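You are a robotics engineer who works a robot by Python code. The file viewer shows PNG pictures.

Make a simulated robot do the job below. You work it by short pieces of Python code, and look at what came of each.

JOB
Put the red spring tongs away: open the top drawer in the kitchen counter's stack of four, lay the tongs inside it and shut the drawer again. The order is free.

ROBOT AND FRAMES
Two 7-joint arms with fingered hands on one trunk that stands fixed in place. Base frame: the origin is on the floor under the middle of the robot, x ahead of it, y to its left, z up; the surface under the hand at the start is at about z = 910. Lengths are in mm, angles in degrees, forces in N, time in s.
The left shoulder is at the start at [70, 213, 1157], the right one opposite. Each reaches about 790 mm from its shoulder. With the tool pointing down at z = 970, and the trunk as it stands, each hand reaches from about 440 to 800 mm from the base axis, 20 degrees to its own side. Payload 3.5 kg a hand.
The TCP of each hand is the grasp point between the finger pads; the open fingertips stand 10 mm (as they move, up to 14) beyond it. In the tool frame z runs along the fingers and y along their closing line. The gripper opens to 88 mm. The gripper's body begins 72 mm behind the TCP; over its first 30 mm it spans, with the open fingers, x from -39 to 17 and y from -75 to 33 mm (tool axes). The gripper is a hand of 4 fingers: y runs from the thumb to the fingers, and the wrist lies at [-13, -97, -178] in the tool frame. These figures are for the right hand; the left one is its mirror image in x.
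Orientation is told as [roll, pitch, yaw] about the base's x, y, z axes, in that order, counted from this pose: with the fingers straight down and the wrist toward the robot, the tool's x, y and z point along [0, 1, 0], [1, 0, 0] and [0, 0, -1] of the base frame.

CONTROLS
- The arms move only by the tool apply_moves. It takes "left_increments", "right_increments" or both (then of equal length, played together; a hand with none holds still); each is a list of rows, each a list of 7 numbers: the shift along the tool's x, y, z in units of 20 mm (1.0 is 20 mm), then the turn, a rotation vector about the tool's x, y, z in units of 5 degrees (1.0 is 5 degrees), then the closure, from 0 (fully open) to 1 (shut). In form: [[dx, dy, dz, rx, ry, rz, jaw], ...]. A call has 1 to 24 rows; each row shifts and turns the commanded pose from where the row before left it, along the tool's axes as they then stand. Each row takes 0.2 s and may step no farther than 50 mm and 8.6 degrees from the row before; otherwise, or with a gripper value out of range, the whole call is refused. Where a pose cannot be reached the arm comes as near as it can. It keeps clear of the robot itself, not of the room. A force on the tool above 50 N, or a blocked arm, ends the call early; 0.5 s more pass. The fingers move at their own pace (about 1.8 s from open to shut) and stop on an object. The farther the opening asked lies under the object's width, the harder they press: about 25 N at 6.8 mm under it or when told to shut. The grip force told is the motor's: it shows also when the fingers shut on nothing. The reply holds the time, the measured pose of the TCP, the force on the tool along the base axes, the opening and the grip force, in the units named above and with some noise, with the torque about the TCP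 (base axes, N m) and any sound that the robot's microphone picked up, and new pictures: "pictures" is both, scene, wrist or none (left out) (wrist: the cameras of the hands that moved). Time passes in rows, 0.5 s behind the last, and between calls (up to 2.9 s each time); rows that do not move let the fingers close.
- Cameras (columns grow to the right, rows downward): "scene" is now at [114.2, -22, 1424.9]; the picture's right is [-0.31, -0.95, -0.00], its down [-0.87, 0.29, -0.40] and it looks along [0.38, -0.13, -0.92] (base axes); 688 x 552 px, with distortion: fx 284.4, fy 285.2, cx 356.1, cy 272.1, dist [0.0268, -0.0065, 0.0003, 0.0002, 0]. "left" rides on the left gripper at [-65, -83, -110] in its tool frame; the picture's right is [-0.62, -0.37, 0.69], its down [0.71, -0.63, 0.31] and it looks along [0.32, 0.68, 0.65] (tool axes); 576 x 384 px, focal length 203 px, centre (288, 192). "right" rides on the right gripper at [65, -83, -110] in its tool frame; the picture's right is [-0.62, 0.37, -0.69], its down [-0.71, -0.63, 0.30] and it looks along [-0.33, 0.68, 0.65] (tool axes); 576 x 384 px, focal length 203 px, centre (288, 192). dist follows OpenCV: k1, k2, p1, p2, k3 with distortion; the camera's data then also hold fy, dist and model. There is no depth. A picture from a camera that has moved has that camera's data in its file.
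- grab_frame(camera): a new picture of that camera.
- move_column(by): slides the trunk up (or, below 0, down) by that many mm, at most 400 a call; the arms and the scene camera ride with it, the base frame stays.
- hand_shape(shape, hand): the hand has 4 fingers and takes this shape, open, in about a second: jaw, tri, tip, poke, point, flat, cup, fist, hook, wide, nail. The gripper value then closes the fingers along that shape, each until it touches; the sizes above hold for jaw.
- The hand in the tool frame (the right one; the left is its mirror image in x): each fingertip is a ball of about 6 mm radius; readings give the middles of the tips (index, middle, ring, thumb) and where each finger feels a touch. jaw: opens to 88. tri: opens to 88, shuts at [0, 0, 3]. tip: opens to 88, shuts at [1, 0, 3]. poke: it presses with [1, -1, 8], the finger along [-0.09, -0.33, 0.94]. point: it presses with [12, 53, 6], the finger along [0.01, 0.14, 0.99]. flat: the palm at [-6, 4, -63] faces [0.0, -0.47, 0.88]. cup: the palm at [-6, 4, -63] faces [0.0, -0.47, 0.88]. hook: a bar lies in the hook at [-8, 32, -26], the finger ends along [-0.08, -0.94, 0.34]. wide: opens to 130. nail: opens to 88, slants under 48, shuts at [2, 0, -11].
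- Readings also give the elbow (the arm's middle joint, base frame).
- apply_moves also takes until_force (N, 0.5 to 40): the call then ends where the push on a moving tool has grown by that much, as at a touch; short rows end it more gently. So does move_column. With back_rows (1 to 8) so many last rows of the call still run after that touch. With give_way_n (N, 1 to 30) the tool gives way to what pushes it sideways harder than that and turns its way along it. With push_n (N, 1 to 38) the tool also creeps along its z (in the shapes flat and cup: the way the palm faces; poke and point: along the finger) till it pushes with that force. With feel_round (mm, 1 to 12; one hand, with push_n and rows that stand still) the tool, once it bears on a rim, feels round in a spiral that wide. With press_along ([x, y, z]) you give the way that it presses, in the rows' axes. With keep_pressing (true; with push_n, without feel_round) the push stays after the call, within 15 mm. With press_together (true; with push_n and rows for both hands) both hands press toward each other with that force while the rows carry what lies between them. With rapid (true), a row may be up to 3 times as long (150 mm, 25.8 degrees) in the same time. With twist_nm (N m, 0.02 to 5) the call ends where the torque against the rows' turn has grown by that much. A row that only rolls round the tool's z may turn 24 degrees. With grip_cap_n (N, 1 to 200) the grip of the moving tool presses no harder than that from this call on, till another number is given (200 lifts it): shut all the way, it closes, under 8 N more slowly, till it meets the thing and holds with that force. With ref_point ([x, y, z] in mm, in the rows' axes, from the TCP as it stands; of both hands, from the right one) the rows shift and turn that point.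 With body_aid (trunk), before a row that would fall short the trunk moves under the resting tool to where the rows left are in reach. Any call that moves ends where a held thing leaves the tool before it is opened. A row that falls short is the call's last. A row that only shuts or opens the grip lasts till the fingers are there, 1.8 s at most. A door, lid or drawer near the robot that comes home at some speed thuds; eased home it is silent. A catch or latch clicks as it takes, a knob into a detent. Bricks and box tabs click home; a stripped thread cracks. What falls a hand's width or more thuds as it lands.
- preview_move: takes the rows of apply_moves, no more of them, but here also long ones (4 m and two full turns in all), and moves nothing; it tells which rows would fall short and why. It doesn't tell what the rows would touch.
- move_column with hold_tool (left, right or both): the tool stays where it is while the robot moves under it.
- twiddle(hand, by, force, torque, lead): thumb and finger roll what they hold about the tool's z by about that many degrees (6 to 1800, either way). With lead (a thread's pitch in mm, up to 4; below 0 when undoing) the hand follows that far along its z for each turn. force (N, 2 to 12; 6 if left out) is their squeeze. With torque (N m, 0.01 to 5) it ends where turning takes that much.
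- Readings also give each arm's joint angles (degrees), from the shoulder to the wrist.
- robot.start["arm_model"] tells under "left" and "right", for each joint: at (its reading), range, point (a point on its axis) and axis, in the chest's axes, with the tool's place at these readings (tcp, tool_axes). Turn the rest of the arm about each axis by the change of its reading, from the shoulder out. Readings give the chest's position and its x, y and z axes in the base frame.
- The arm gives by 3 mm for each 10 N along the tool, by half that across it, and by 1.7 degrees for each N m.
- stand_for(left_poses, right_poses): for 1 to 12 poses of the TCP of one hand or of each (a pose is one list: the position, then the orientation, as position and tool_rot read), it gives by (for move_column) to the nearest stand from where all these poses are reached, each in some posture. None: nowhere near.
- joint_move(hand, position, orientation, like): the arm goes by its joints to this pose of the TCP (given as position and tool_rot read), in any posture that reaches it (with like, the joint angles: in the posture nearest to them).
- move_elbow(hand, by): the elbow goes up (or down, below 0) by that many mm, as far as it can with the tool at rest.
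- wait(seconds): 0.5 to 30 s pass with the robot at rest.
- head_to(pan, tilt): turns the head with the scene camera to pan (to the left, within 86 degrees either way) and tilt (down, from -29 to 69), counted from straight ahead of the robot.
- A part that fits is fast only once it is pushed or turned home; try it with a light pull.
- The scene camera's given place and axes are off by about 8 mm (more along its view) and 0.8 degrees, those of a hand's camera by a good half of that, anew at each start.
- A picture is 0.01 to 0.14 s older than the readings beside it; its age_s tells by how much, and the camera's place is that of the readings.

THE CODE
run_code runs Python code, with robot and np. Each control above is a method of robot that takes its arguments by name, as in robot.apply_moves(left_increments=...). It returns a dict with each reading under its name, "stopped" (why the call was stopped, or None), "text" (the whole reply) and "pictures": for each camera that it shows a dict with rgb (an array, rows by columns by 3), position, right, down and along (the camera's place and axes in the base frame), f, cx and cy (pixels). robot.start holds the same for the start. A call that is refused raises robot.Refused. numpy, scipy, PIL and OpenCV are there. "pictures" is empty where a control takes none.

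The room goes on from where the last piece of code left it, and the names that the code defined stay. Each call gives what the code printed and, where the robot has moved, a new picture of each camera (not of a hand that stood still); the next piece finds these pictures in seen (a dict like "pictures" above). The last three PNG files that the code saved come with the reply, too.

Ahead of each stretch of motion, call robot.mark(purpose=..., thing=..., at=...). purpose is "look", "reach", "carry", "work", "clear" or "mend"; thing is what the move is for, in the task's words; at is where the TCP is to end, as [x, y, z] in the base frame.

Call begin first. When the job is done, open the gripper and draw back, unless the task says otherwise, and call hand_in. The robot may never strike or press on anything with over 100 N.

Request:
begin()

```text
The code runs in /workdir/runs/start0.
time_s: 0.0
left_position: [557.0, -81.2, 1150.3]
left_tool_rot: [0.1, 0.1, 0.0]
left_ft_force: [0.8, -0.8, -0.2]
left_torque: [-0.04, 0.02, 0.02]
left_width: 87.8
left_grasp_force: 0.1
left_shape: jaw
left_fingertips: [[-5.0, 48.7, 2.2], [9.2, 49.6, 3.6], [23.3, 50.0, -0.2], [-0.1, -50.5, 0.7]]
left_joint angles: [134.7, -14.8, 66.4, 56.2, 72.4, -20.1, -17.4]
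left_elbow: [277.2, 109.9, 1343.2]
right_position: [383.5, -415.0, 1141.9]
right_tool_rot: [0.1, 0.0, 0.1]
right_ft_force: [-0.4, 0.1, 0.0]
right_torque: [0.02, 0.03, -0.02]
right_width: 87.8
right_grasp_force: 0.1
right_shape: jaw
right_fingertips: [[4.9, 49.2, 1.9], [-9.1, 49.9, 3.2], [-22.6, 50.0, 0.4], [-0.1, -49.8, 0.9]]
right_joint angles: [163.2, -5.1, -68.8, 117.9, -57.6, -23.9, -22.9]
right_elbow: [166.4, -213.5, 1438.8]
trunk travel left (down, up): [-720.0, 120.0]
chest position: [1.9, -1.1, 1156.9]
chest axes: [[1.0, 0.0004, -0.0027], [-0.0004, 1.0, 0.0015], [0.0027, -0.0015, 1.0]]
head pan, tilt: [-18.3, 66.1]
at 0 s; pictures: scene, right, left
```

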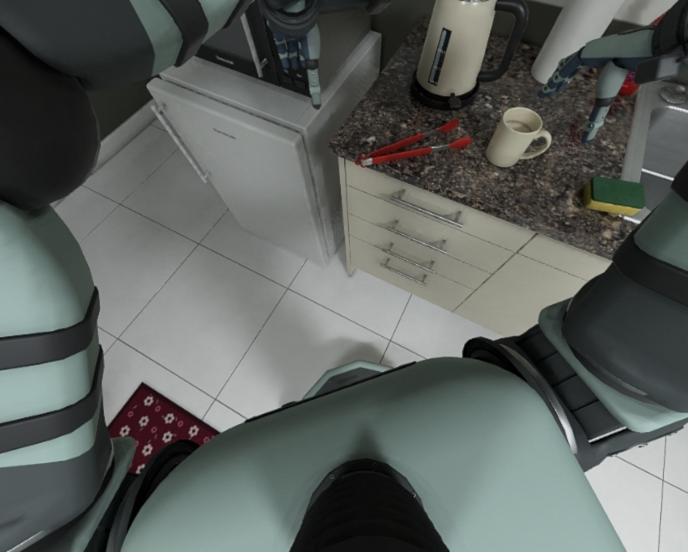

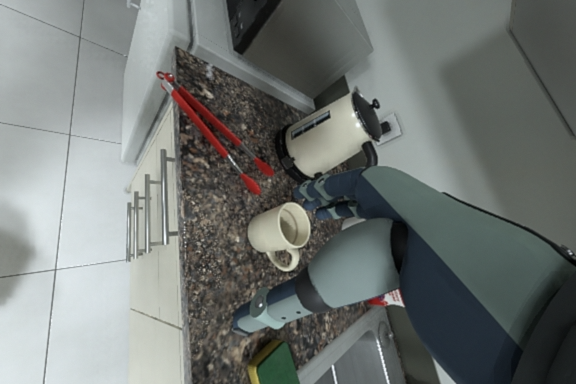

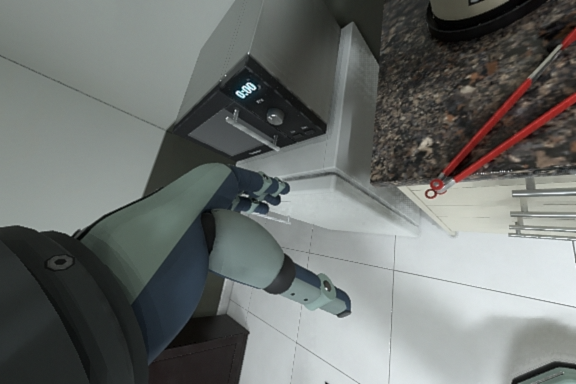

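```python
import numpy as np, cv2, json
from PIL import Image
S=robot.start
print(S.keys())
for k,v in S['pictures'].items():
    print(k,{a:(b if a!='rgb' else b.shape) for a,b in v.items()})
print(S['arm_model'])
print(S['text'])
def save(name,img,box=None,s=3):
    if box is not None:
        x0,y0,x1,y1=box; img=img[y0:y1,x0:x1]
    Image.fromarray(img).resize((int(img.shape[1]*s),int(img.shape[0]*s)),Image.LANCZOS).save(name)
P0=S['pictures']
save('a.png',P0['scene']['rgb'],(300,60,600,330),4)
save('b.png',P0['right']['rgb'],(100,30,340,330),4)
save('c.png',P0['left']['rgb'],(340,0,576,280),4)
```

```text
dict_keys(['stopped', 'text', 'time_s', 'left_position', 'left_tool_rot', 'left_ft_force', 'left_torque', 'left_width', 'left_grasp_force', 'left_shape', 'left_fingertips', 'left_joint angles', 'left_elbow', 'right_position', 'right_tool_rot', 'right_ft_force', 'right_torque', 'right_width', 'right_grasp_force', 'right_shape', 'right_fingertips', 'right_joint angles', 'right_elbow', 'trunk travel left (down, up)', 'chest position', 'chest axes', 'head pan, tilt', 'pictures', 'arm_model'])
scene {'position': array([ 114.2,  -22. , 1424.9]), 'right': array([-3.143e-01, -9.493e-01, -6.000e-04]), 'down': array([-0.869 ,  0.288 , -0.4023]), 'along': array([ 0.3821, -0.1259, -0.9155]), 'f': 284.4, 'cx': 356.1, 'cy': 272.1, 'fy': 285.2, 'dist': array([ 0.0268, -0.0065,  0.0003,  0.0002,  0.    ]), 'model': 'radial', 'age_s': 0.038, 'rgb': (552, 688, 3)}
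right {'position': array([ 300.4, -350.1, 1251.8]), 'right': array([ 0.3691, -0.621 ,  0.6915]), 'down': array([-0.6307, -0.7139, -0.3044]), 'along': array([ 0.6826, -0.3238, -0.6551]), 'f': 203.4, 'cx': 288.0, 'cy': 192.0, 'age_s': 0.048, 'rgb': (384, 576, 3)}
left {'position': array([ 474.5, -146. , 1258.9]), 'right': array([-0.3687, -0.62  , -0.6925]), 'down': array([-0.6311,  0.714 , -0.3033]), 'along': array([ 0.6825,  0.3253, -0.6546]), 'f': 203.4, 'cx': 288.0, 'cy': 192.0, 'age_s': 0.03, 'rgb': (384, 576, 3)}
{'left': {'at': [134.74, -14.76, 66.44, 56.25, 72.42, -20.15, -17.37], 'range': [[-66.0, 170.0], [-23.0, 147.0], [-147.0, 147.0], [2.0, 144.0], [-84.0, 84.0], [-115.0, 115.0], [-172.0, 172.0]], 'point': [[66.9, 147.1, 0.1], [66.9, 214.6, 0.0], [127.6, 192.2, 60.5], [272.4, 114.1, 188.6], [392.9, -72.4, 214.0], [452.9, -65.0, 174.4], [486.2, -65.1, 130.6]], 'axis': [[0.0, -1.0, 0.0015], [-0.7058, 0.0011, 0.7084], [-0.685, 0.2537, -0.6829], [0.7191, 0.3856, -0.5781], [0.5047, 0.2819, 0.8159], [0.2381, -0.954, 0.1823], [-0.6052, 0.0011, 0.7961]], 'slides': [False, False, False, False, False, False, False], 'tcp': [550.5, -77.9, -3.0], 'tool_axes': [[-0.0005, 1.0, -0.0018], [1.0, 0.0005, 0.0042], [0.0042, -0.0018, -1.0]]}, 'right': {'at': [163.21, -5.14, -68.76, 117.88, -57.61, -23.91, -22.9], 'range': [[-66.0, 170.0], [-23.0, 147.0], [-147.0, 147.0], [2.0, 144.0], [-84.0, 84.0], [-115.0, 115.0], [-172.0, 172.0]], 'point': [[66.9, -143.7, 0.6], [66.9, -211.2, 0.7], [92.2, -203.1, 85.1], [161.8, -211.2, 281.6], [217.2, -412.7, 202.4], [278.7, -424.1, 166.1], [312.0, -424.2, 122.4]], 'axis': [[0.0, -1.0, 0.0015], [0.9582, -0.0004, -0.2862], [0.2851, 0.091, 0.9542], [0.8838, 0.3604, -0.2984], [-0.4255, 0.3537, -0.833], [-0.3091, -0.9219, -0.2336], [0.6051, -0.0012,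 -0.7961]], 'slides': [False, False, False, False, False, False, False], 'tcp': [376.3, -411.8, -11.3], 'tool_axes': [[-0.0008, 1.0, -0.002], [1.0, 0.0008, 0.0042], [0.0042, -0.002, -1.0]]}}
time_s: 0.0
left_position: [557.0, -81.2, 1150.3]
left_tool_rot: [0.1, 0.1, 0.0]
left_ft_force: [0.8, -0.8, -0.2]
left_torque: [-0.04, 0.02, 0.02]
left_width: 87.8
left_grasp_force: 0.1
left_shape: jaw
left_fingertips: [[-5.0, 48.7, 2.2], [9.2, 49.6, 3.6], [23.3, 50.0, -0.2], [-0.1, -50.5, 0.7]]
left_joint angles: [134.7, -14.8, 66.4, 56.2, 72.4, -20.1, -17.4]
left_elbow: [277.2, 109.9, 1343.2]
right_position: [383.5, -415.0, 1141.9]
right_tool_rot: [0.1, 0.0, 0.1]
right_ft_force: [-0.4, 0.1, 0.0]
right_torque: [0.02, 0.03, -0.02]
right_width: 87.8
right_grasp_force: 0.1
right_shape: jaw
right_fingertips: [[4.9, 49.2, 1.9], [-9.1, 49.9, 3.2], [-22.6, 50.0, 0.4], [-0.1, -49.8, 0.9]]
right_joint angles: [163.2, -5.1, -68.8, 117.9, -57.6, -23.9, -22.9]
right_elbow: [166.4, -213.5, 1438.8]
trunk travel left (down, up): [-720.0, 120.0]
chest position: [1.9, -1.1, 1156.9]
chest axes: [[1.0, 0.0004, -0.0027], [-0.0004, 1.0, 0.0015], [0.0027, -0.0015, 1.0]]
head pan, tilt: [-18.3, 66.1]
at 0 s; pictures: a.png, b.png, c.png
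```

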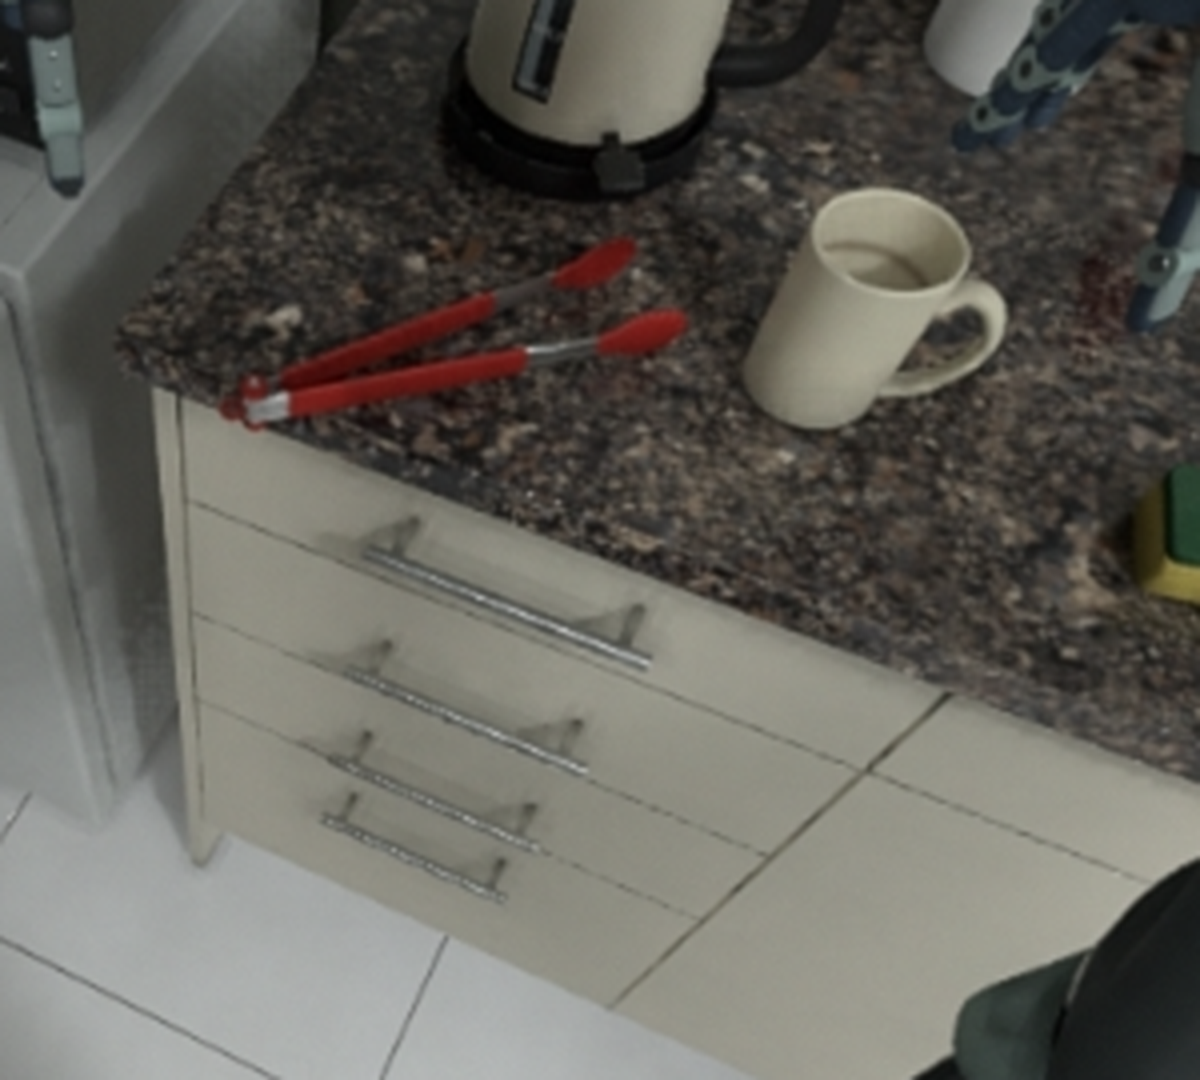

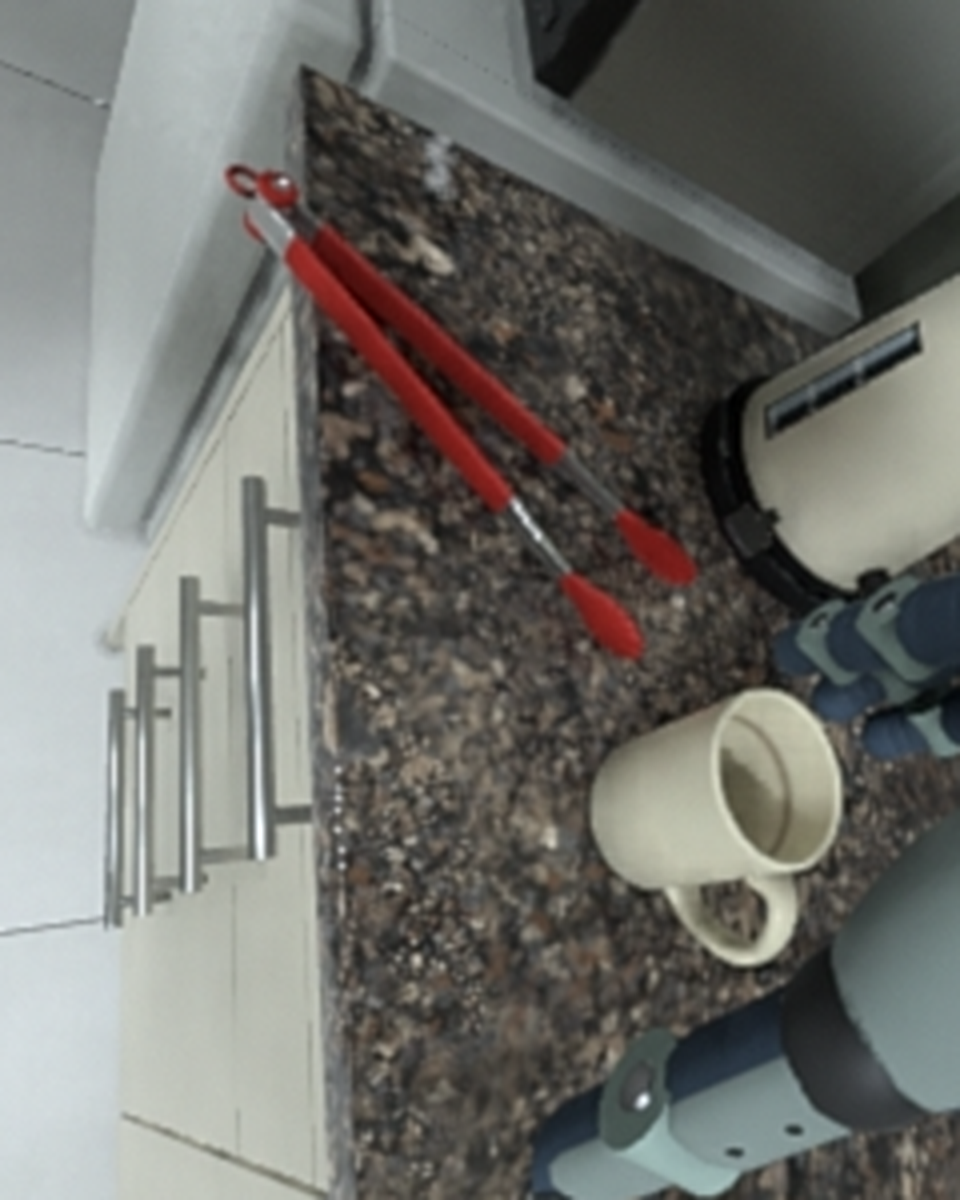

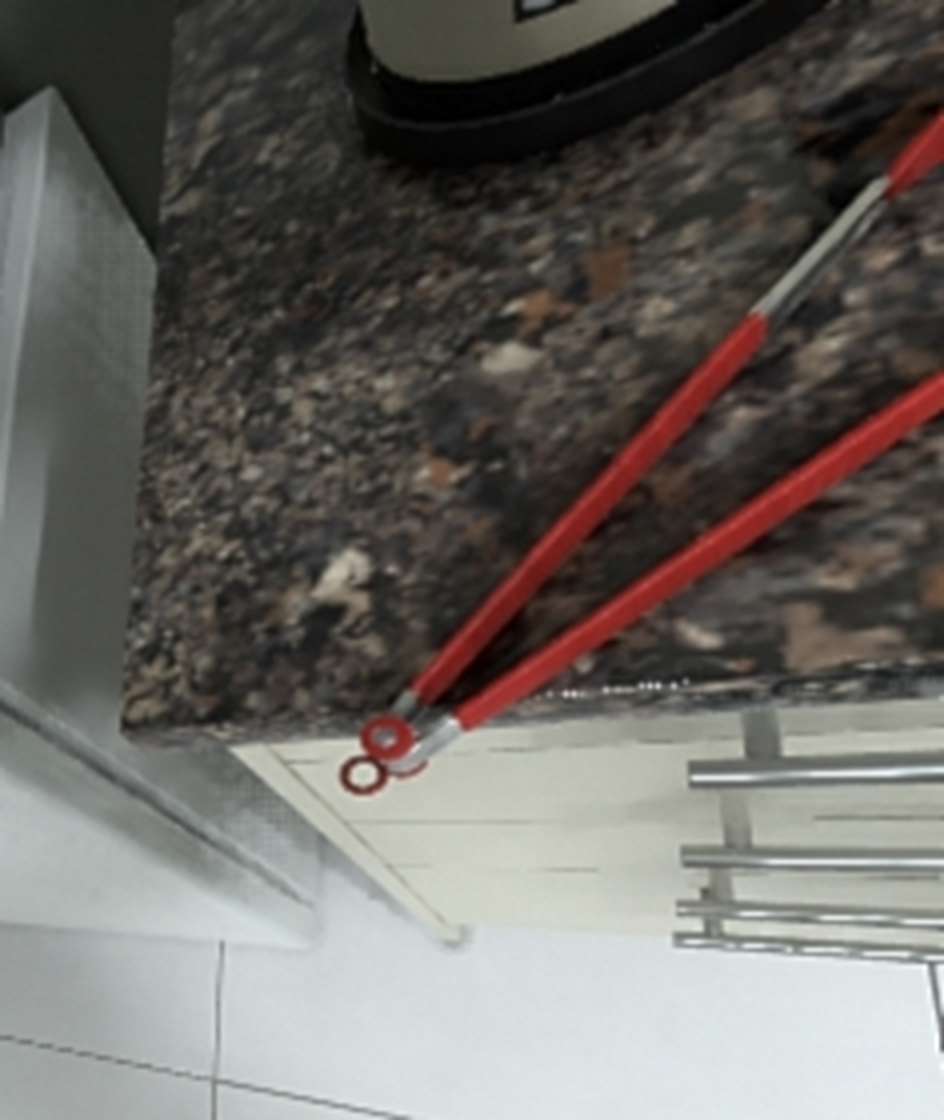

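```python
from scipy.spatial.transform import Rotation as Rot
np.set_printoptions(precision=1,suppress=True,linewidth=150)
def ray(c,uv):
    u,v=uv
    if 'dist' in c and c.get('dist') is not None:
        K=np.array([[c['f'],0,c['cx']],[0,c['fy'],c['cy']],[0,0,1]])
        x,y=cv2.undistortPoints(np.array([[[u,v]]],float),K,np.array(c['dist']))[0,0]
    else:
        x,y=(u-c['cx'])/c['f'],(v-c['cy'])/c['f']
    d=np.array(c['right'])*x+np.array(c['down'])*y+np.array(c['along'])
    return np.array(c['position'],float),d/np.linalg.norm(d)
def proj(c,p):
    q=np.array(p,float)-c['position']
    x,y,z=q@c['right'],q@c['down'],q@c['along']
    x/=z;y/=z
    if 'dist' in c and c.get('dist') is not None:
        k1,k2,p1,p2,k3=c['dist'];r=x*x+y*y
        s=1+k1*r+k2*r*r+k3*r**3
        x,y=x*s+2*p1*x*y+p2*(r+2*x*x),y*s+p1*(r+2*y*y)+2*p2*x*y
        return np.array([c['f']*x+c['cx'],c['fy']*y+c['cy']])
    return np.array([c['f']*x+c['cx'],c['f']*y+c['cy']])
def tri(obs):
    A=np.zeros((3,3));b=np.zeros(3)
    for c,uv in obs:
        o,d=ray(c,uv);M=np.eye(3)-np.outer(d,d);A+=M;b+=M@o
    p=np.linalg.solve(A,b)
    return p,[np.round(proj(c,p)-uv,1) for c,uv in obs]
def onz(c,uv,z):
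    o,d=ray(c,uv);return o+d*(z-o[2])/d[2]
sc=lambda u,v:(P0['scene'],np.array([300+u/4,60+v/4]))
ri=lambda u,v:(P0['right'],np.array([100+u/4,30+v/4]))
le=lambda u,v:(P0['left'],np.array([340+u/4,0+v/4]))
pts={
'h1L':[sc(366,551),ri(253,478),le(690,774)],
'h1R':[sc(651,664),ri(261,858)],
'h2L':[sc(348,672),ri(189,577),le(681,857)],
'h2R':[sc(587,771),ri(189,891)],
'h3L':[sc(331,759),ri(145,647),le(677,908)],
'h4L':[sc(323,820),ri(116,691),le(674,940)],
'corner':[sc(118,328),ri(303,66),le(123,722)],
'ring':[sc(232,408),ri(241,181),le(363,775)],
'pivot':[sc(254,385),ri(281,186),le(386,737)],
'farRedStart':[sc(285,378),ri(322,235),le(418,695)],
'farRedEnd':[sc(494,303),ri(558,453),le(760,320)],
'nearRedStart':[sc(290,403),ri(296,248),le(463,717)],
'nearRedEnd':[sc(526,360),ri(505,502)],
'fartip':[sc(635,246),ri(693,578)],
'neartip':[sc(688,320),ri(638,655)],
'whiteblob':[sc(283,318),ri(428,255),le(345,578)],
'orange':[sc(470,252),ri(620,440),le(607,270)],
'mugtop':[sc(891,241),ri(777,783)],
'post1R':[sc(638,608),ri(312,813)],
}
T={}
for k,o in pts.items():
    p,e=tri(o);T[k]=p;print(k,p,e)
```

```text
h1L [ 557.9 -262.1  802.3] [array([-2.5, -1.5]), array([0.2, 1.8]), array([4.1, 0.4])]
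h1R [ 411.4 -402.9  807.8] [array([-1.1, -1.1]), array([-0.9,  2. ])]
h2L [ 558.2 -263.4  653.1] [array([-2.6, -1.5]), array([0.4, 1.8]), array([3.6, 0.8])]
h2R [ 410.8 -403.5  663.7] [array([-1.1, -1.1]), array([-0.9,  2. ])]
h3L [ 559.6 -264.5  502.7] [array([-1.9, -1.1]), array([0.6, 1.3]), array([2.4, 1. ])]
h4L [ 559.2 -265.5  373.9] [array([-2.2, -1.3]), array([0.6, 1.5]), array([2.5, 1.1])]
corner [ 680.1 -135.8  917. ] [array([-2. , -1.9]), array([0.7, 1. ]), array([2.8, 1.1])]
ring [ 594.6 -179.5  919.6] [array([-2.4, -1.4]), array([0.6, 1.3]), array([4. , 0.5])]
pivot [ 595.5 -193.   933.1] [array([-2.4, -1.9]), array([-0.6,  1.6]), array([ 3.9, -0.3])]
farRedStart [ 602.5 -213.2  924.5] [array([-3. , -1.5]), array([-0.5,  1.3]), array([ 5.2, -1.3])]
farRedEnd [ 622.2 -354.8  923.6] [array([-2.9, -2.3]), array([-0.6,  2.2]), array([ 5.6, -1.3])]
nearRedStart [ 588.6 -213.3  920. ] [array([-2.4, -2. ]), array([-0.4,  1.8]), array([3.8, 0.1])]
nearRedEnd [ 562.9 -353.2  933. ] [array([-0.5, -2.2]), array([-1.8,  1.8])]
fartip [ 619.2 -448.6  940.1] [array([-0.1, -2.3]), array([-1.7,  1.4])]
neartip [ 554.7 -450.5  938.7] [array([-0.4, -1.8]), array([-1.3,  1.5])]
whiteblob [ 661.9 -235.4  911.6] [array([-2.2, -1.8]), array([-0.4,  1.2]), array([ 3.2, -0.4])]
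orange [ 684.7 -371.2  906.8] [array([-2. , -2.3]), array([-1.4,  1.8]), array([ 3.2, -1.8])]
mugtop [ 509.3 -515.6 1005.2] [array([-0.3, -1.4]), array([-1. ,  1.2])]
post1R [ 437.6 -401.7  829.1] [array([-0.1, -0.1]), array([-0.1,  0.2])]
at 0 s; pictures: none, as the robot has not moved
```

```python
def projN(c,P):
    q=np.asarray(P,float)-c['position']
    x,y,z=q@c['right'],q@c['down'],q@c['along']
    x=x/z;y=y/z
    if c.get('dist') is not None:
        k1,k2,p1,p2,k3=c['dist'];r=x*x+y*y
        s=1+k1*r+k2*r*r+k3*r**3
        x,y=x*s+2*p1*x*y+p2*(r+2*x*x),y*s+p1*(r+2*y*y)+2*p2*x*y
        return np.stack([c['f']*x+c['cx'],c['fy']*y+c['cy']],-1)
    return np.stack([c['f']*x+c['cx'],c['f']*y+c['cy']],-1)
def ortho(c,O,ex,ey,W,H,s=1.0):
    jj,ii=np.meshgrid(np.arange(W),np.arange(H))
    P=np.array(O,float)+jj[...,None]*np.array(ex)/s+ii[...,None]*np.array(ey)/s
    uv=projN(c,P)-0.5
    return cv2.remap(c['rgb'],uv[...,0].astype(np.float32),uv[...,1].astype(np.float32),cv2.INTER_CUBIC)
O=np.array([900,-50,910.]);ex=np.array([0,-1.,0]);ey=np.array([-1.,0,0])
orts={k:ortho(P0[k],O,ex,ey,700,650) for k in P0}
Image.fromarray(np.hstack([orts[k] for k in ['scene','right','left']])).save('a.png')
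save('b.png',P0['scene']['rgb'],(240,0,688,300),3)
save('c.png',P0['scene']['rgb'],(380,170,480,300),9)
```

```text
at 0 s; pictures: b.png, c.png
```

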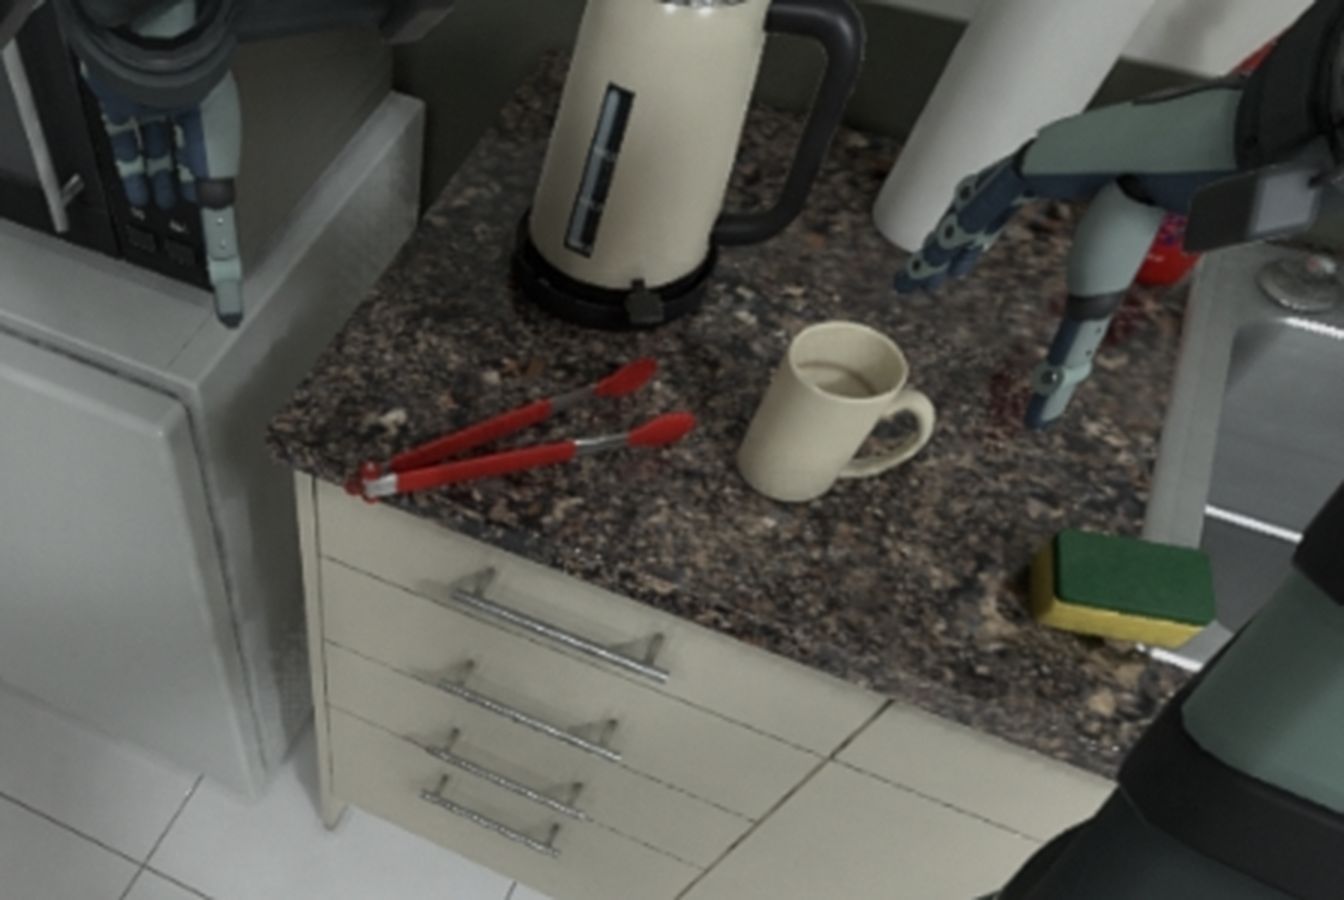

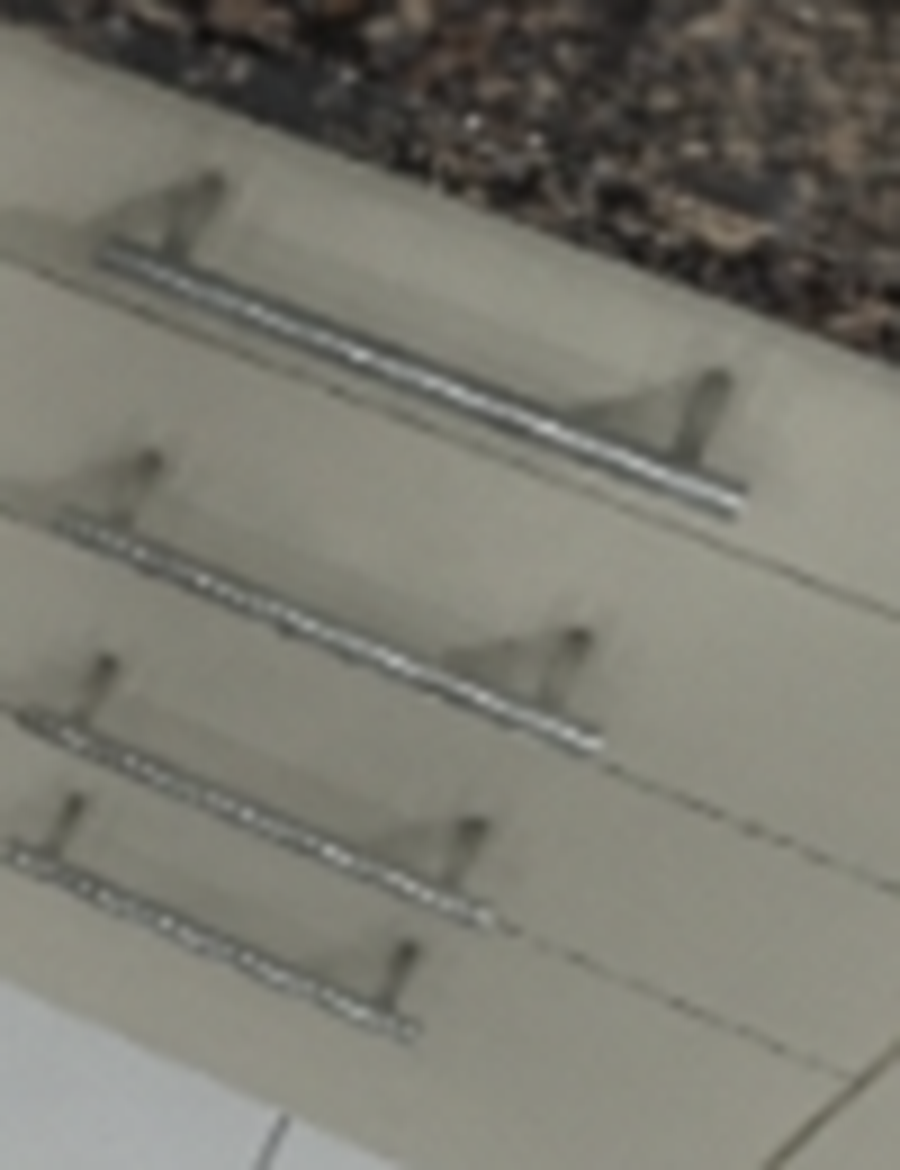

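View /workdir/runs/start0/a.png

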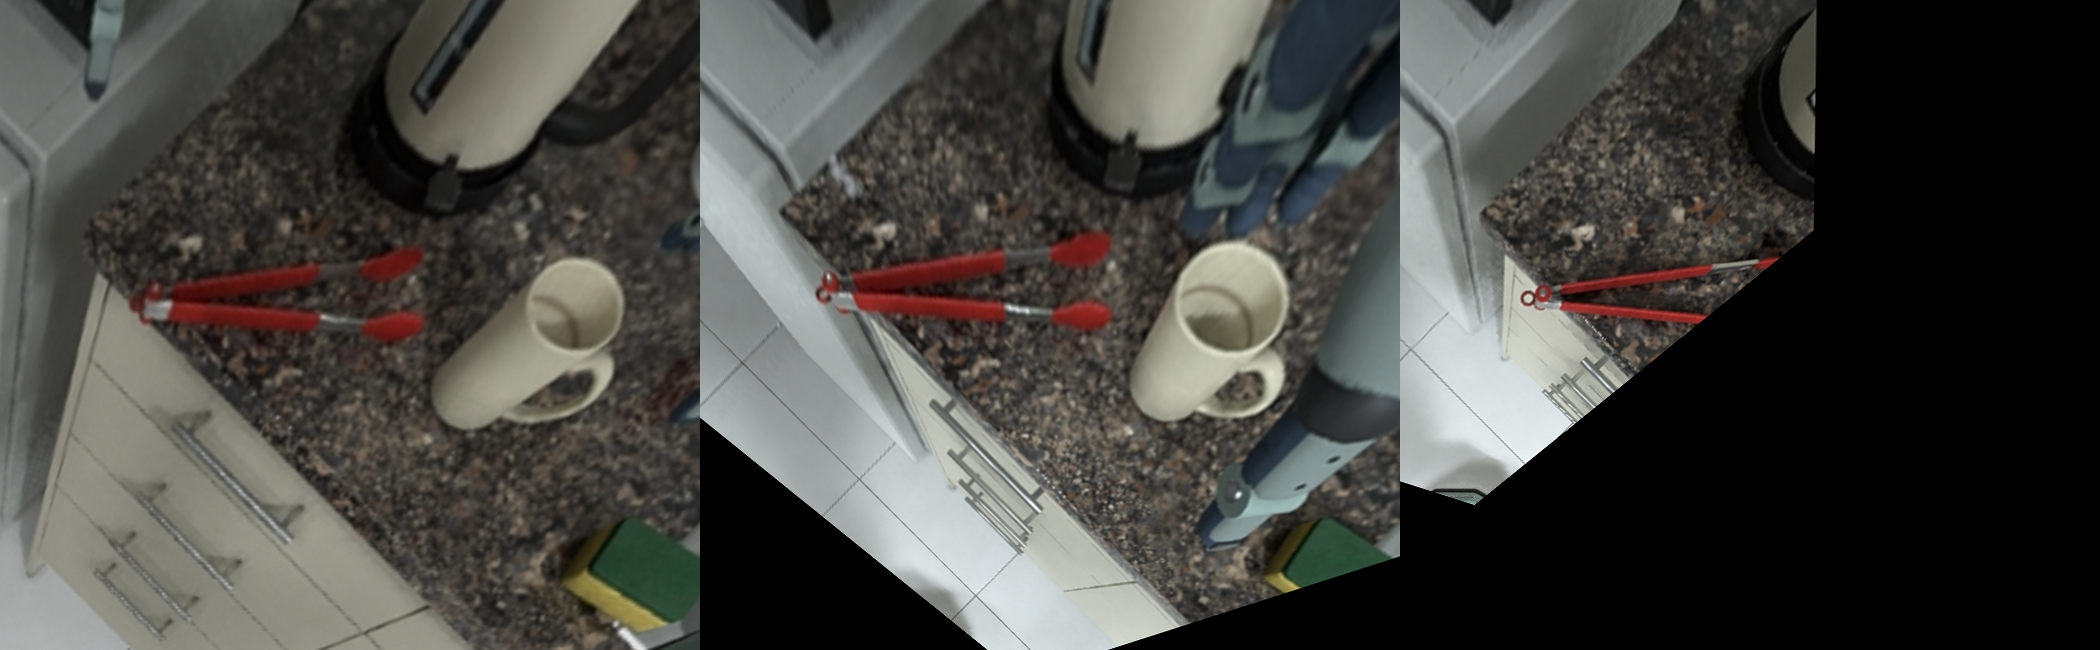

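```python
from scipy.optimize import least_squares
def g(im):
    x=cv2.cvtColor(im,cv2.COLOR_RGB2GRAY).astype(np.float32)
    return cv2.GaussianBlur(x,(0,0),1.8)-cv2.GaussianBlur(x,(0,0),8)
G={k:g(v) for k,v in orts.items()}
def match(A,B,j,i,h=18,r=22):
    t=A[i-h:i+h+1,j-h:j+h+1];w=B[i-h-r:i+h+r+1,j-h-r:j+h+r+1]
    if w.shape!=(2*(h+r)+1,)*2: return None
    m=cv2.matchTemplate(w,t,cv2.TM_CCOEFF_NORMED);_,mx,_,(a,b)=cv2.minMaxLoc(m)
    if not(0<a<2*r and 0<b<2*r): return None
    da=0.5*(m[b,a-1]-m[b,a+1])/(m[b,a-1]-2*m[b,a]+m[b,a+1]);db=0.5*(m[b-1,a]-m[b+1,a])/(m[b-1,a]-2*m[b,a]+m[b+1,a])
    return j+a+da-r,i+b+db-r,mx
cands=[(150,210),(185,230),(185,175),(220,200),(220,150),(260,215),(260,160),(300,215),(300,160),(260,110),(300,100),(310,60),(270,355),(310,365),(350,375),(390,380),(320,410),(360,420),(400,430),(360,460),(400,480),(440,480),(430,530),(470,520),(470,570),(450,260),(460,460),(520,590)]
planeobs=[]
for j,i in cands:
    o={'right':proj(P0['right'],O+j*ex+i*ey)};s=''
    for k in ['scene','left']:
        m=match(G['right'],G[k],j,i)
        if m and m[2]>0.62:
            o[k]=proj(P0[k],O+m[0]*ex+m[1]*ey);s+=f' {k} {m[0]-j:.1f},{m[1]-i:.1f} ({m[2]:.2f})'
    print(j,i,s)
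    if len(o)>1: planeobs.append(o)
def toolR(rpy):
    return Rot.from_euler('xyz',rpy,degrees=True).as_matrix()@np.array([[0,1,0],[1,0,0],[0,0,-1.]]).T
for h in ['left','right']:
    R=toolR(S[h+'_tool_rot'])
    for t in S[h+'_fingertips']:
        p=np.array(S[h+'_position'])+R@np.array(t)
        print(h,p,proj(P0['scene'],p),proj(P0[h],p))
save('a.png',P0['scene']['rgb'],(260,40,340,120),10)
save('b.png',P0['scene']['rgb'],(525,60,625,160),10)
```

```text
150 210  scene 6.7,12.9 (0.78) left -0.4,1.3 (0.80)
185 230  scene 6.0,13.0 (0.99) left -1.4,1.7 (0.98)
185 175  scene 6.5,15.3 (0.94) left -0.9,2.9 (0.96)
220 200  scene 5.5,14.5 (0.92) left -1.8,2.6 (0.96)
220 150  scene 5.8,16.0 (0.97) left -1.6,3.6 (0.97)
260 215  scene 4.2,14.4 (0.98) left -2.7,2.3 (0.98)
260 160  scene 4.8,16.5 (0.97) left -2.2,3.7 (0.97)
300 215  scene 3.3,14.7 (0.98) left -3.5,2.3 (0.97)
300 160  scene 3.5,16.8 (0.96) left -3.3,3.8 (0.95)
260 110  scene 4.8,18.6 (0.94) left -2.2,5.1 (0.95)
300 100  scene 4.1,19.2 (0.94) left -2.9,5.1 (0.93)
310 60  scene 4.0,21.3 (0.93) left -2.6,6.0 (0.88)
270 355  scene 3.1,9.3 (0.98)
310 365  scene 2.3,9.5 (0.97)
350 375  scene 1.2,9.4 (0.96)
390 380  scene 0.4,9.8 (0.97)
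320 410  scene 2.0,8.3 (0.97)
360 420  scene 0.9,8.5 (0.96)
400 430  scene 0.1,8.4 (0.97)
360 460  scene 0.7,7.0 (0.92)
400 480  scene -0.1,6.6 (0.89)
440 480  scene -1.2,7.3 (0.96)
430 530  scene -0.7,5.7 (0.92)
470 520  scene -1.8,6.6 (0.97)
470 570  scene -1.8,5.0 (0.91)
450 260  scene -0.9,14.8 (0.92)
460 460  scene -1.4,7.8 (0.97)
520 590  scene -2.9,5.2 (0.92)
left [ 605.7  -86.2 1148. ] [296.3  57.3] [278.3 184.8]
left [ 606.6  -72.  1146.6] [287.4  59.7] [269.8 195.8]
left [ 607.   -57.9 1150.5] [277.8  58.5] [257.6 205. ]
left [ 506.5  -81.3 1149.7] [309.3  98.3] [330.2 297.1]
right [ 432.7 -410.  1140. ] [536.1  88. ] [297.7 184.6]
right [ 433.4 -424.  1138.7] [543.6  86.5] [306.1 195.6]
right [ 433.5 -437.5 1141.5] [552.6  82.6] [316.8 204.8]
right [ 333.7 -415.2 1141. ] [580.2 132.1] [246.2 295.4]
at 0 s; pictures: a.png, b.png
```

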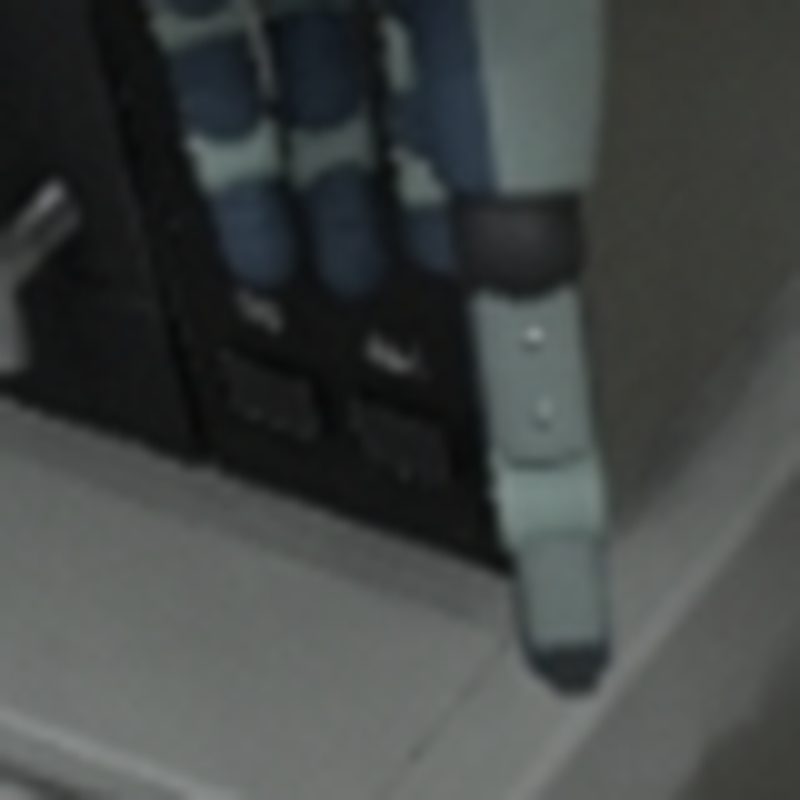

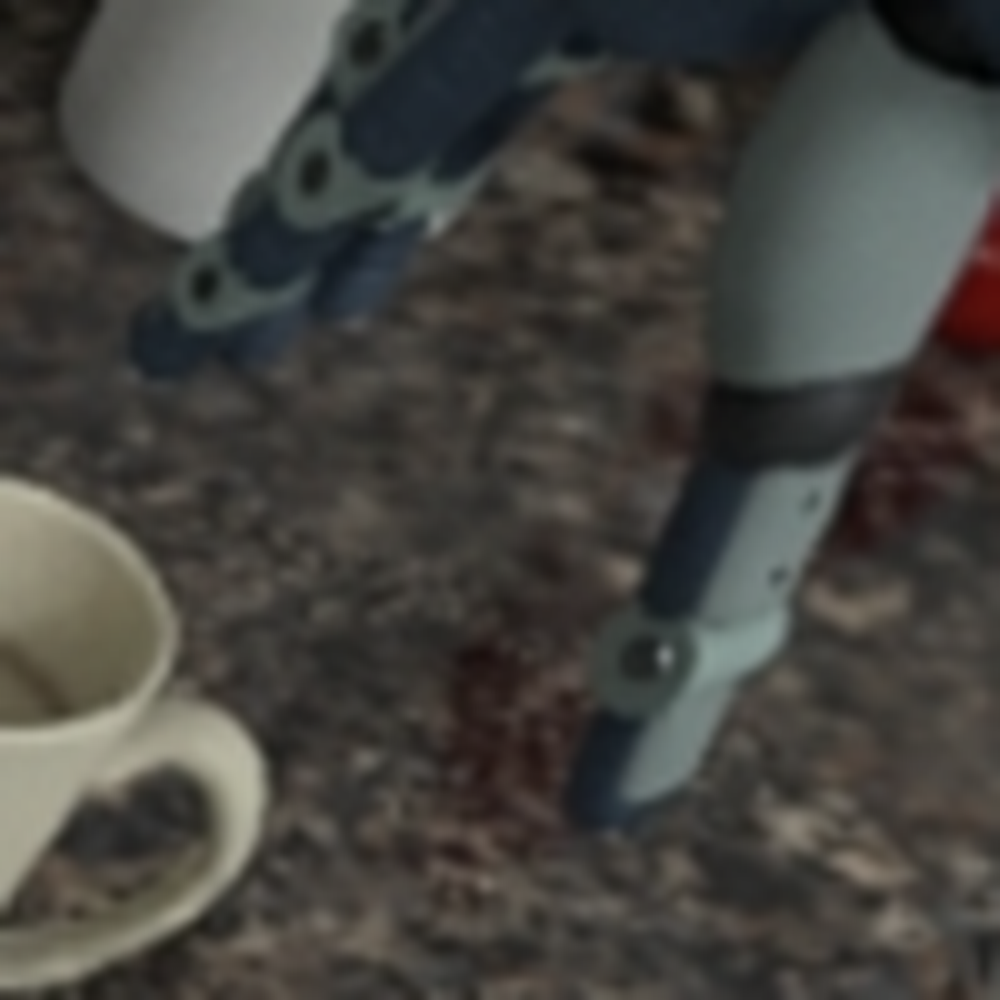

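```python
def adj(c,p):
    # p: shift in camera axes (mm), rotvec in camera axes (deg)
    M=np.stack([c['right'],c['down'],c['along']],1)
    M2=M@Rot.from_rotvec(np.radians(p[3:6])).as_matrix()
    d=dict(c);d['position']=c['position']+M@p[:3];d['right'],d['down'],d['along']=M2.T
    return d
names=['scene','right','left']
nm={id(P0[k]):k for k in names}
free={k:{nm[id(c)]:uv for c,uv in o} for k,o in pts.items() if k in ['h1L','h1R','h2L','h2R','h3L','h4L','ring','pivot','mugtop','corner']}
known=[]
ft={'left':[(304,64),(295,66.3),(286,65.3),(316.5,105)],'right':[(541.5,94.5),(550,93),(559.5,88.7),(585.5,139)]}
for h in ft:
    R=toolR(S[h+'_tool_rot'])
    for t,uv in zip(S[h+'_fingertips'],ft[h]):
        known.append((np.array(S[h+'_position'])+R@np.array(t),np.array(uv)))
fk=list(free)
def unpack(x):
    cams={k:adj(P0[k],x[6*i:6*i+6]) for i,k in enumerate(names)}
    z=x[18];pp=x[19:19+2*len(planeobs)].reshape(-1,2);fp=x[19+2*len(planeobs):].reshape(-1,3)
    return cams,z,pp,dict(zip(fk,fp))
def res(x):
    cams,z,pp,fp=unpack(x);r=[]
    r+=list(x[0:3]/[6,6,9])+list(x[3:6]/0.6)
    for i in (6,12): r+=list(x[i:i+3]/[3,3,4.5])+list(x[i+3:i+6]/0.35)
    r.append((z-910)/6)
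    for o,p in zip(planeobs,pp):
        for k,uv in o.items(): r+=list((proj(cams[k],[p[0],p[1],z])-uv)/0.25)
    for n,o in free.items():
        for k,uv in o.items(): r+=list((proj(cams[k],fp[n])-uv)/0.6)
    for p,uv in known: r+=list((proj(cams['scene'],p)-uv)/1.5)
    for a,b in [('h1L','h2L'),('h1L','h3L'),('h1L','h4L'),('h1R','h2R')]: r+=list((fp[a][:2]-fp[b][:2])/1.0)
    r.append((fp['h1L'][2]-fp['h1R'][2])/0.5);r.append((fp['h2L'][2]-fp['h2R'][2])/0.5)
    return np.array(r)
x0=np.concatenate([np.zeros(18),[910],np.concatenate([onz(P0['right'],o['right'],910)[:2] for o in planeobs]),np.concatenate([T[k] for k in fk])])
sol=least_squares(res,x0)
cams,zc,pp,fp=unpack(sol.x)
np.set_printoptions(precision=2)
CAL={k:sol.x[6*i:6*i+6] for i,k in enumerate(names)}
print(CAL,zc,sol.cost*2,len(sol.fun)-len(x0))
for p,uv in known: print(proj(cams['scene'],p)-uv)
cov=np.linalg.inv(sol.jac.T@sol.jac);sd=np.sqrt(np.diag(cov));print('sd z',sd[18],'h1L',sd[19+2*len(planeobs):][:3])
for k,o in pts.items():
    p,e=tri([(cams[nm[id(c)]],uv) for c,uv in o]);T[k]=p;print(k,p,e)
```

```text
{'scene': array([-3.78, -2.5 , -3.46,  0.39, -0.55, -0.39]), 'right': array([-0.87, -6.37,  6.94, -0.02, -0.17,  0.12]), 'left': array([-5.24, -4.03, -3.4 , -0.39, -0.14,  0.13])} 911.5684217903453 42.71988507953714 130
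[-0.27 -0.31]
[ 0.01 -0.26]
[-0.36 -0.31]
[-0.07 -0.8 ]
[ 0.02 -0.47]
[-1.01 -0.46]
[-1.45 -0.03]
[ 0.24 -0.93]
sd z 3.1883673060607247 h1L [3.06 1.87 4.35]
h1L [ 562.37 -257.15  808.48] [array([-0.1, -0.3]), array([-0. ,  0.3]), array([-0.1,  0.3])]
h1R [ 420.54 -396.89  810.44] [array([-0.2, -0.2]), array([-0.1,  0.3])]
h2L [ 562.35 -257.49  661.75] [array([-0.5, -0.4]), array([-0. ,  0.5]), array([0.3, 0.3])]
h2R [ 420.44 -396.87  666.6 ] [array([-0.2, -0.2]), array([-0.2,  0.4])]
h3L [ 563.26 -257.63  514.78] [array([ 0.1, -0.1]), array([0.1, 0.1]), array([-0.3,  0.3])]
h4L [ 562.61 -257.93  388.92] [array([-0.3, -0.3]), array([0.1, 0.4]), array([0.1, 0.3])]
corner [ 691.22 -130.32  914.23] [array([0.2, 0.4]), array([ 1.1, -0.2]), array([-0. ,  0.9])]
ring [ 601.59 -175.39  920.51] [array([0.1, 0.4]), array([ 0.6, -0.4]), array([-0. ,  0.2])]
pivot [ 602.42 -189.07  934.19] [array([0.1, 0. ]), array([-0.4, -0.1]), array([-0.3, -0.3])]
farRedStart [ 609.21 -209.24  926.12] [array([-0.5,  0.4]), array([-0.2, -0.4]), array([ 0.9, -1.1])]
farRedEnd [ 626.24 -349.32  929.16] [array([-0.3, -0.6]), array([0.2, 0.4]), array([0.5, 0.9])]
nearRedStart [ 594.89 -209.39  922.14] [array([ 0.2, -0.2]), array([-0.3,  0.2]), array([-0.6,  0.2])]
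nearRedEnd [ 576.78 -349.32  928.81] [array([-0.1, -0.3]), array([-0.3,  0.3])]
fartip [ 636.9  -447.1   933.35] [array([-0., -0.]), array([-0.,  0.])]
neartip [ 567.39 -446.9   935.93] [array([0. , 0.2]), array([ 0.2, -0.2])]
whiteblob [ 669.59 -231.24  912.48] [array([0.3, 0.3]), array([ 0.2, -0.2]), array([-0.4,  0.3])]
orange [ 689.26 -365.61  911.51] [array([ 0.5, -0.3]), array([-0.5,  0.1]), array([-0.9,  0.2])]
mugtop [ 518.43 -509.84 1006.18] [array([0.2, 0.8]), array([ 0.6, -0.7])]
post1R [ 446.54 -395.57  831.87] [array([0.8, 0.9]), array([ 0.7, -1.6])]
at 0 s; pictures: none, as the robot has not moved
```

```python
Hc=(T['h1L']+T['h1R'])/2;Hc[2]=809.5
tt=T['h1R']-T['h1L'];tt[2]=0;tt/=np.linalg.norm(tt)   # to the right, facing the drawer
nn=np.array([-tt[1],tt[0],0]);  # into the counter
print(Hc,tt,nn,np.degrees(np.arctan2(nn[1],nn[0])))
def C(p): q=np.array(p)-Hc;return np.array([q@tt,q@nn,p[2]])
def B(a,b,z): return np.array([*(Hc+a*tt+b*nn)[:2],z])
def onn(c,uv,b):
    o,d=ray(c,uv);return o+d*(b-(o-Hc)@nn)/(d@nn)
for k in T: print(k,C(T[k]))
cs,cr,cl=cams['scene'],cams['right'],cams['left']
print('post bases',C(onz(cs,(380+212/9,170+183/9),809.5)),C(onz(cs,(380+718/9,170+380/9),809.5)))
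print('seam end',[ (C(tri([(cs,sc(*a)[1]),(cr,ri(*b)[1])])[0])) for a,b in [((868,769),(240,1158))]])
for uv in [(305,100),(318,400),(330,700),(345,1000),(352,1150)]: print('top edge',C(onz(cr,ri(*uv)[1],911.5)))
for uv in [(200,716),(600,686),(900,665)]: print('top edge l',C(onz(cl,le(*uv)[1],911.5)))
for b in (33,38):
  print(b,[C(onn(cs,sc(*uv)[1],b)) for uv in [(180,398),(188,500),(868,769),(948,695),(192,614),(766,856),(196,700),(700,918)]])
for uv in [(180,398),(560,537),(948,695)]: print('under edge',[C(onn(cs,sc(*uv)[1],b)) for b in (10,15,20)])
ims=[ortho(c,B(-350,250,911.5),tt,-nn,700,500) for c in (cs,cr,cl)]
Image.fromarray(np.vstack(ims[:2])).save('a.png')
Image.fromarray(ortho(cs,B(-350,36,950),tt,[0,0,-1],1050,750,1.5)).save('b.png')
save('c.png',P0['right']['rgb'],(120,130,200,270),8)
```

```text
[ 491.46 -327.02  809.5 ] [-0.71 -0.7   0.  ] [ 0.7  -0.71  0.  ] -45.42488325953034
h1L [-99.55   0.   808.48]
h1R [ 99.55   0.   810.44]
h2L [-99.3    0.22 661.75]
h2R [ 99.61  -0.09 666.6 ]
h3L [-99.85   0.97 514.78]
h4L [-99.17   0.72 388.92]
corner [-280.35    0.09  914.23]
ring [-184.87  -30.71  920.51]
pivot [-175.86  -20.38  934.19]
farRedStart [-166.54   -1.25  926.12]
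farRedEnd [-80.36 110.48 929.16]
nearRedStart [-156.23  -11.2   922.14]
nearRedEnd [-45.12  75.77 928.81]
fartip [-19.32 187.62 933.35]
neartip [ 30.05 138.68 935.93]
whiteblob [-194.11   56.79  912.48]
orange [-113.82  166.31  911.51]
mugtop [ 109.1   149.16 1006.18]
post1R [ 80.11  17.3  831.87]
post bases [-80.06  36.15 809.5 ] [ 79.24  37.37 809.5 ]
seam end [array([230.9 , -11.79, 811.59])]
top edge [-259.73   -0.91  911.5 ]
top edge [-87.87  -0.59 911.5 ]
top edge [ 50.18  -0.71 911.5 ]
top edge [163.55   0.22 911.5 ]
top edge [213.01   0.46 911.5 ]
top edge l [-247.2     2.42  911.5 ]
top edge l [-121.5     0.42  911.5 ]
top edge l [-62.16  -0.97 911.5 ]
33 [array([-258.63,   33.  ,  840.82]), array([-256.5 ,   33.  ,  740.95]), array([259.01,  33.  , 750.81]), array([258.89,  33.  , 843.05]), array([-258.5 ,   33.  ,  593.92]), array([254.76,  33.  , 602.77]), array([-259.32,   33.  ,  449.49]), array([254.73,  33.  , 464.91])]
38 [array([-261.63,   38.  ,  835.12]), array([-259.47,   38.  ,  734.28]), array([261.03,  38.  , 744.23]), array([260.91,  38.  , 837.37]), array([-261.49,   38.  ,  585.82]), array([256.73,  38.  , 594.76]), array([-262.32,   38.  ,  439.99]), array([256.7 ,  38.  , 455.57])]
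under edge [array([-244.83,   10.  ,  867.04]), array([-247.83,   15.  ,  861.34]), array([-250.83,   20.  ,  855.64])]
under edge [array([ 16.64,  10.  , 875.5 ]), array([ 16.29,  15.  , 869.88]), array([ 15.94,  20.  , 864.27])]
under edge [array([249.62,  10.  , 869.17]), array([251.64,  15.  , 863.49]), array([253.65,  20.  , 857.81])]
at 0 s; pictures: a.png, b.png, c.png
```

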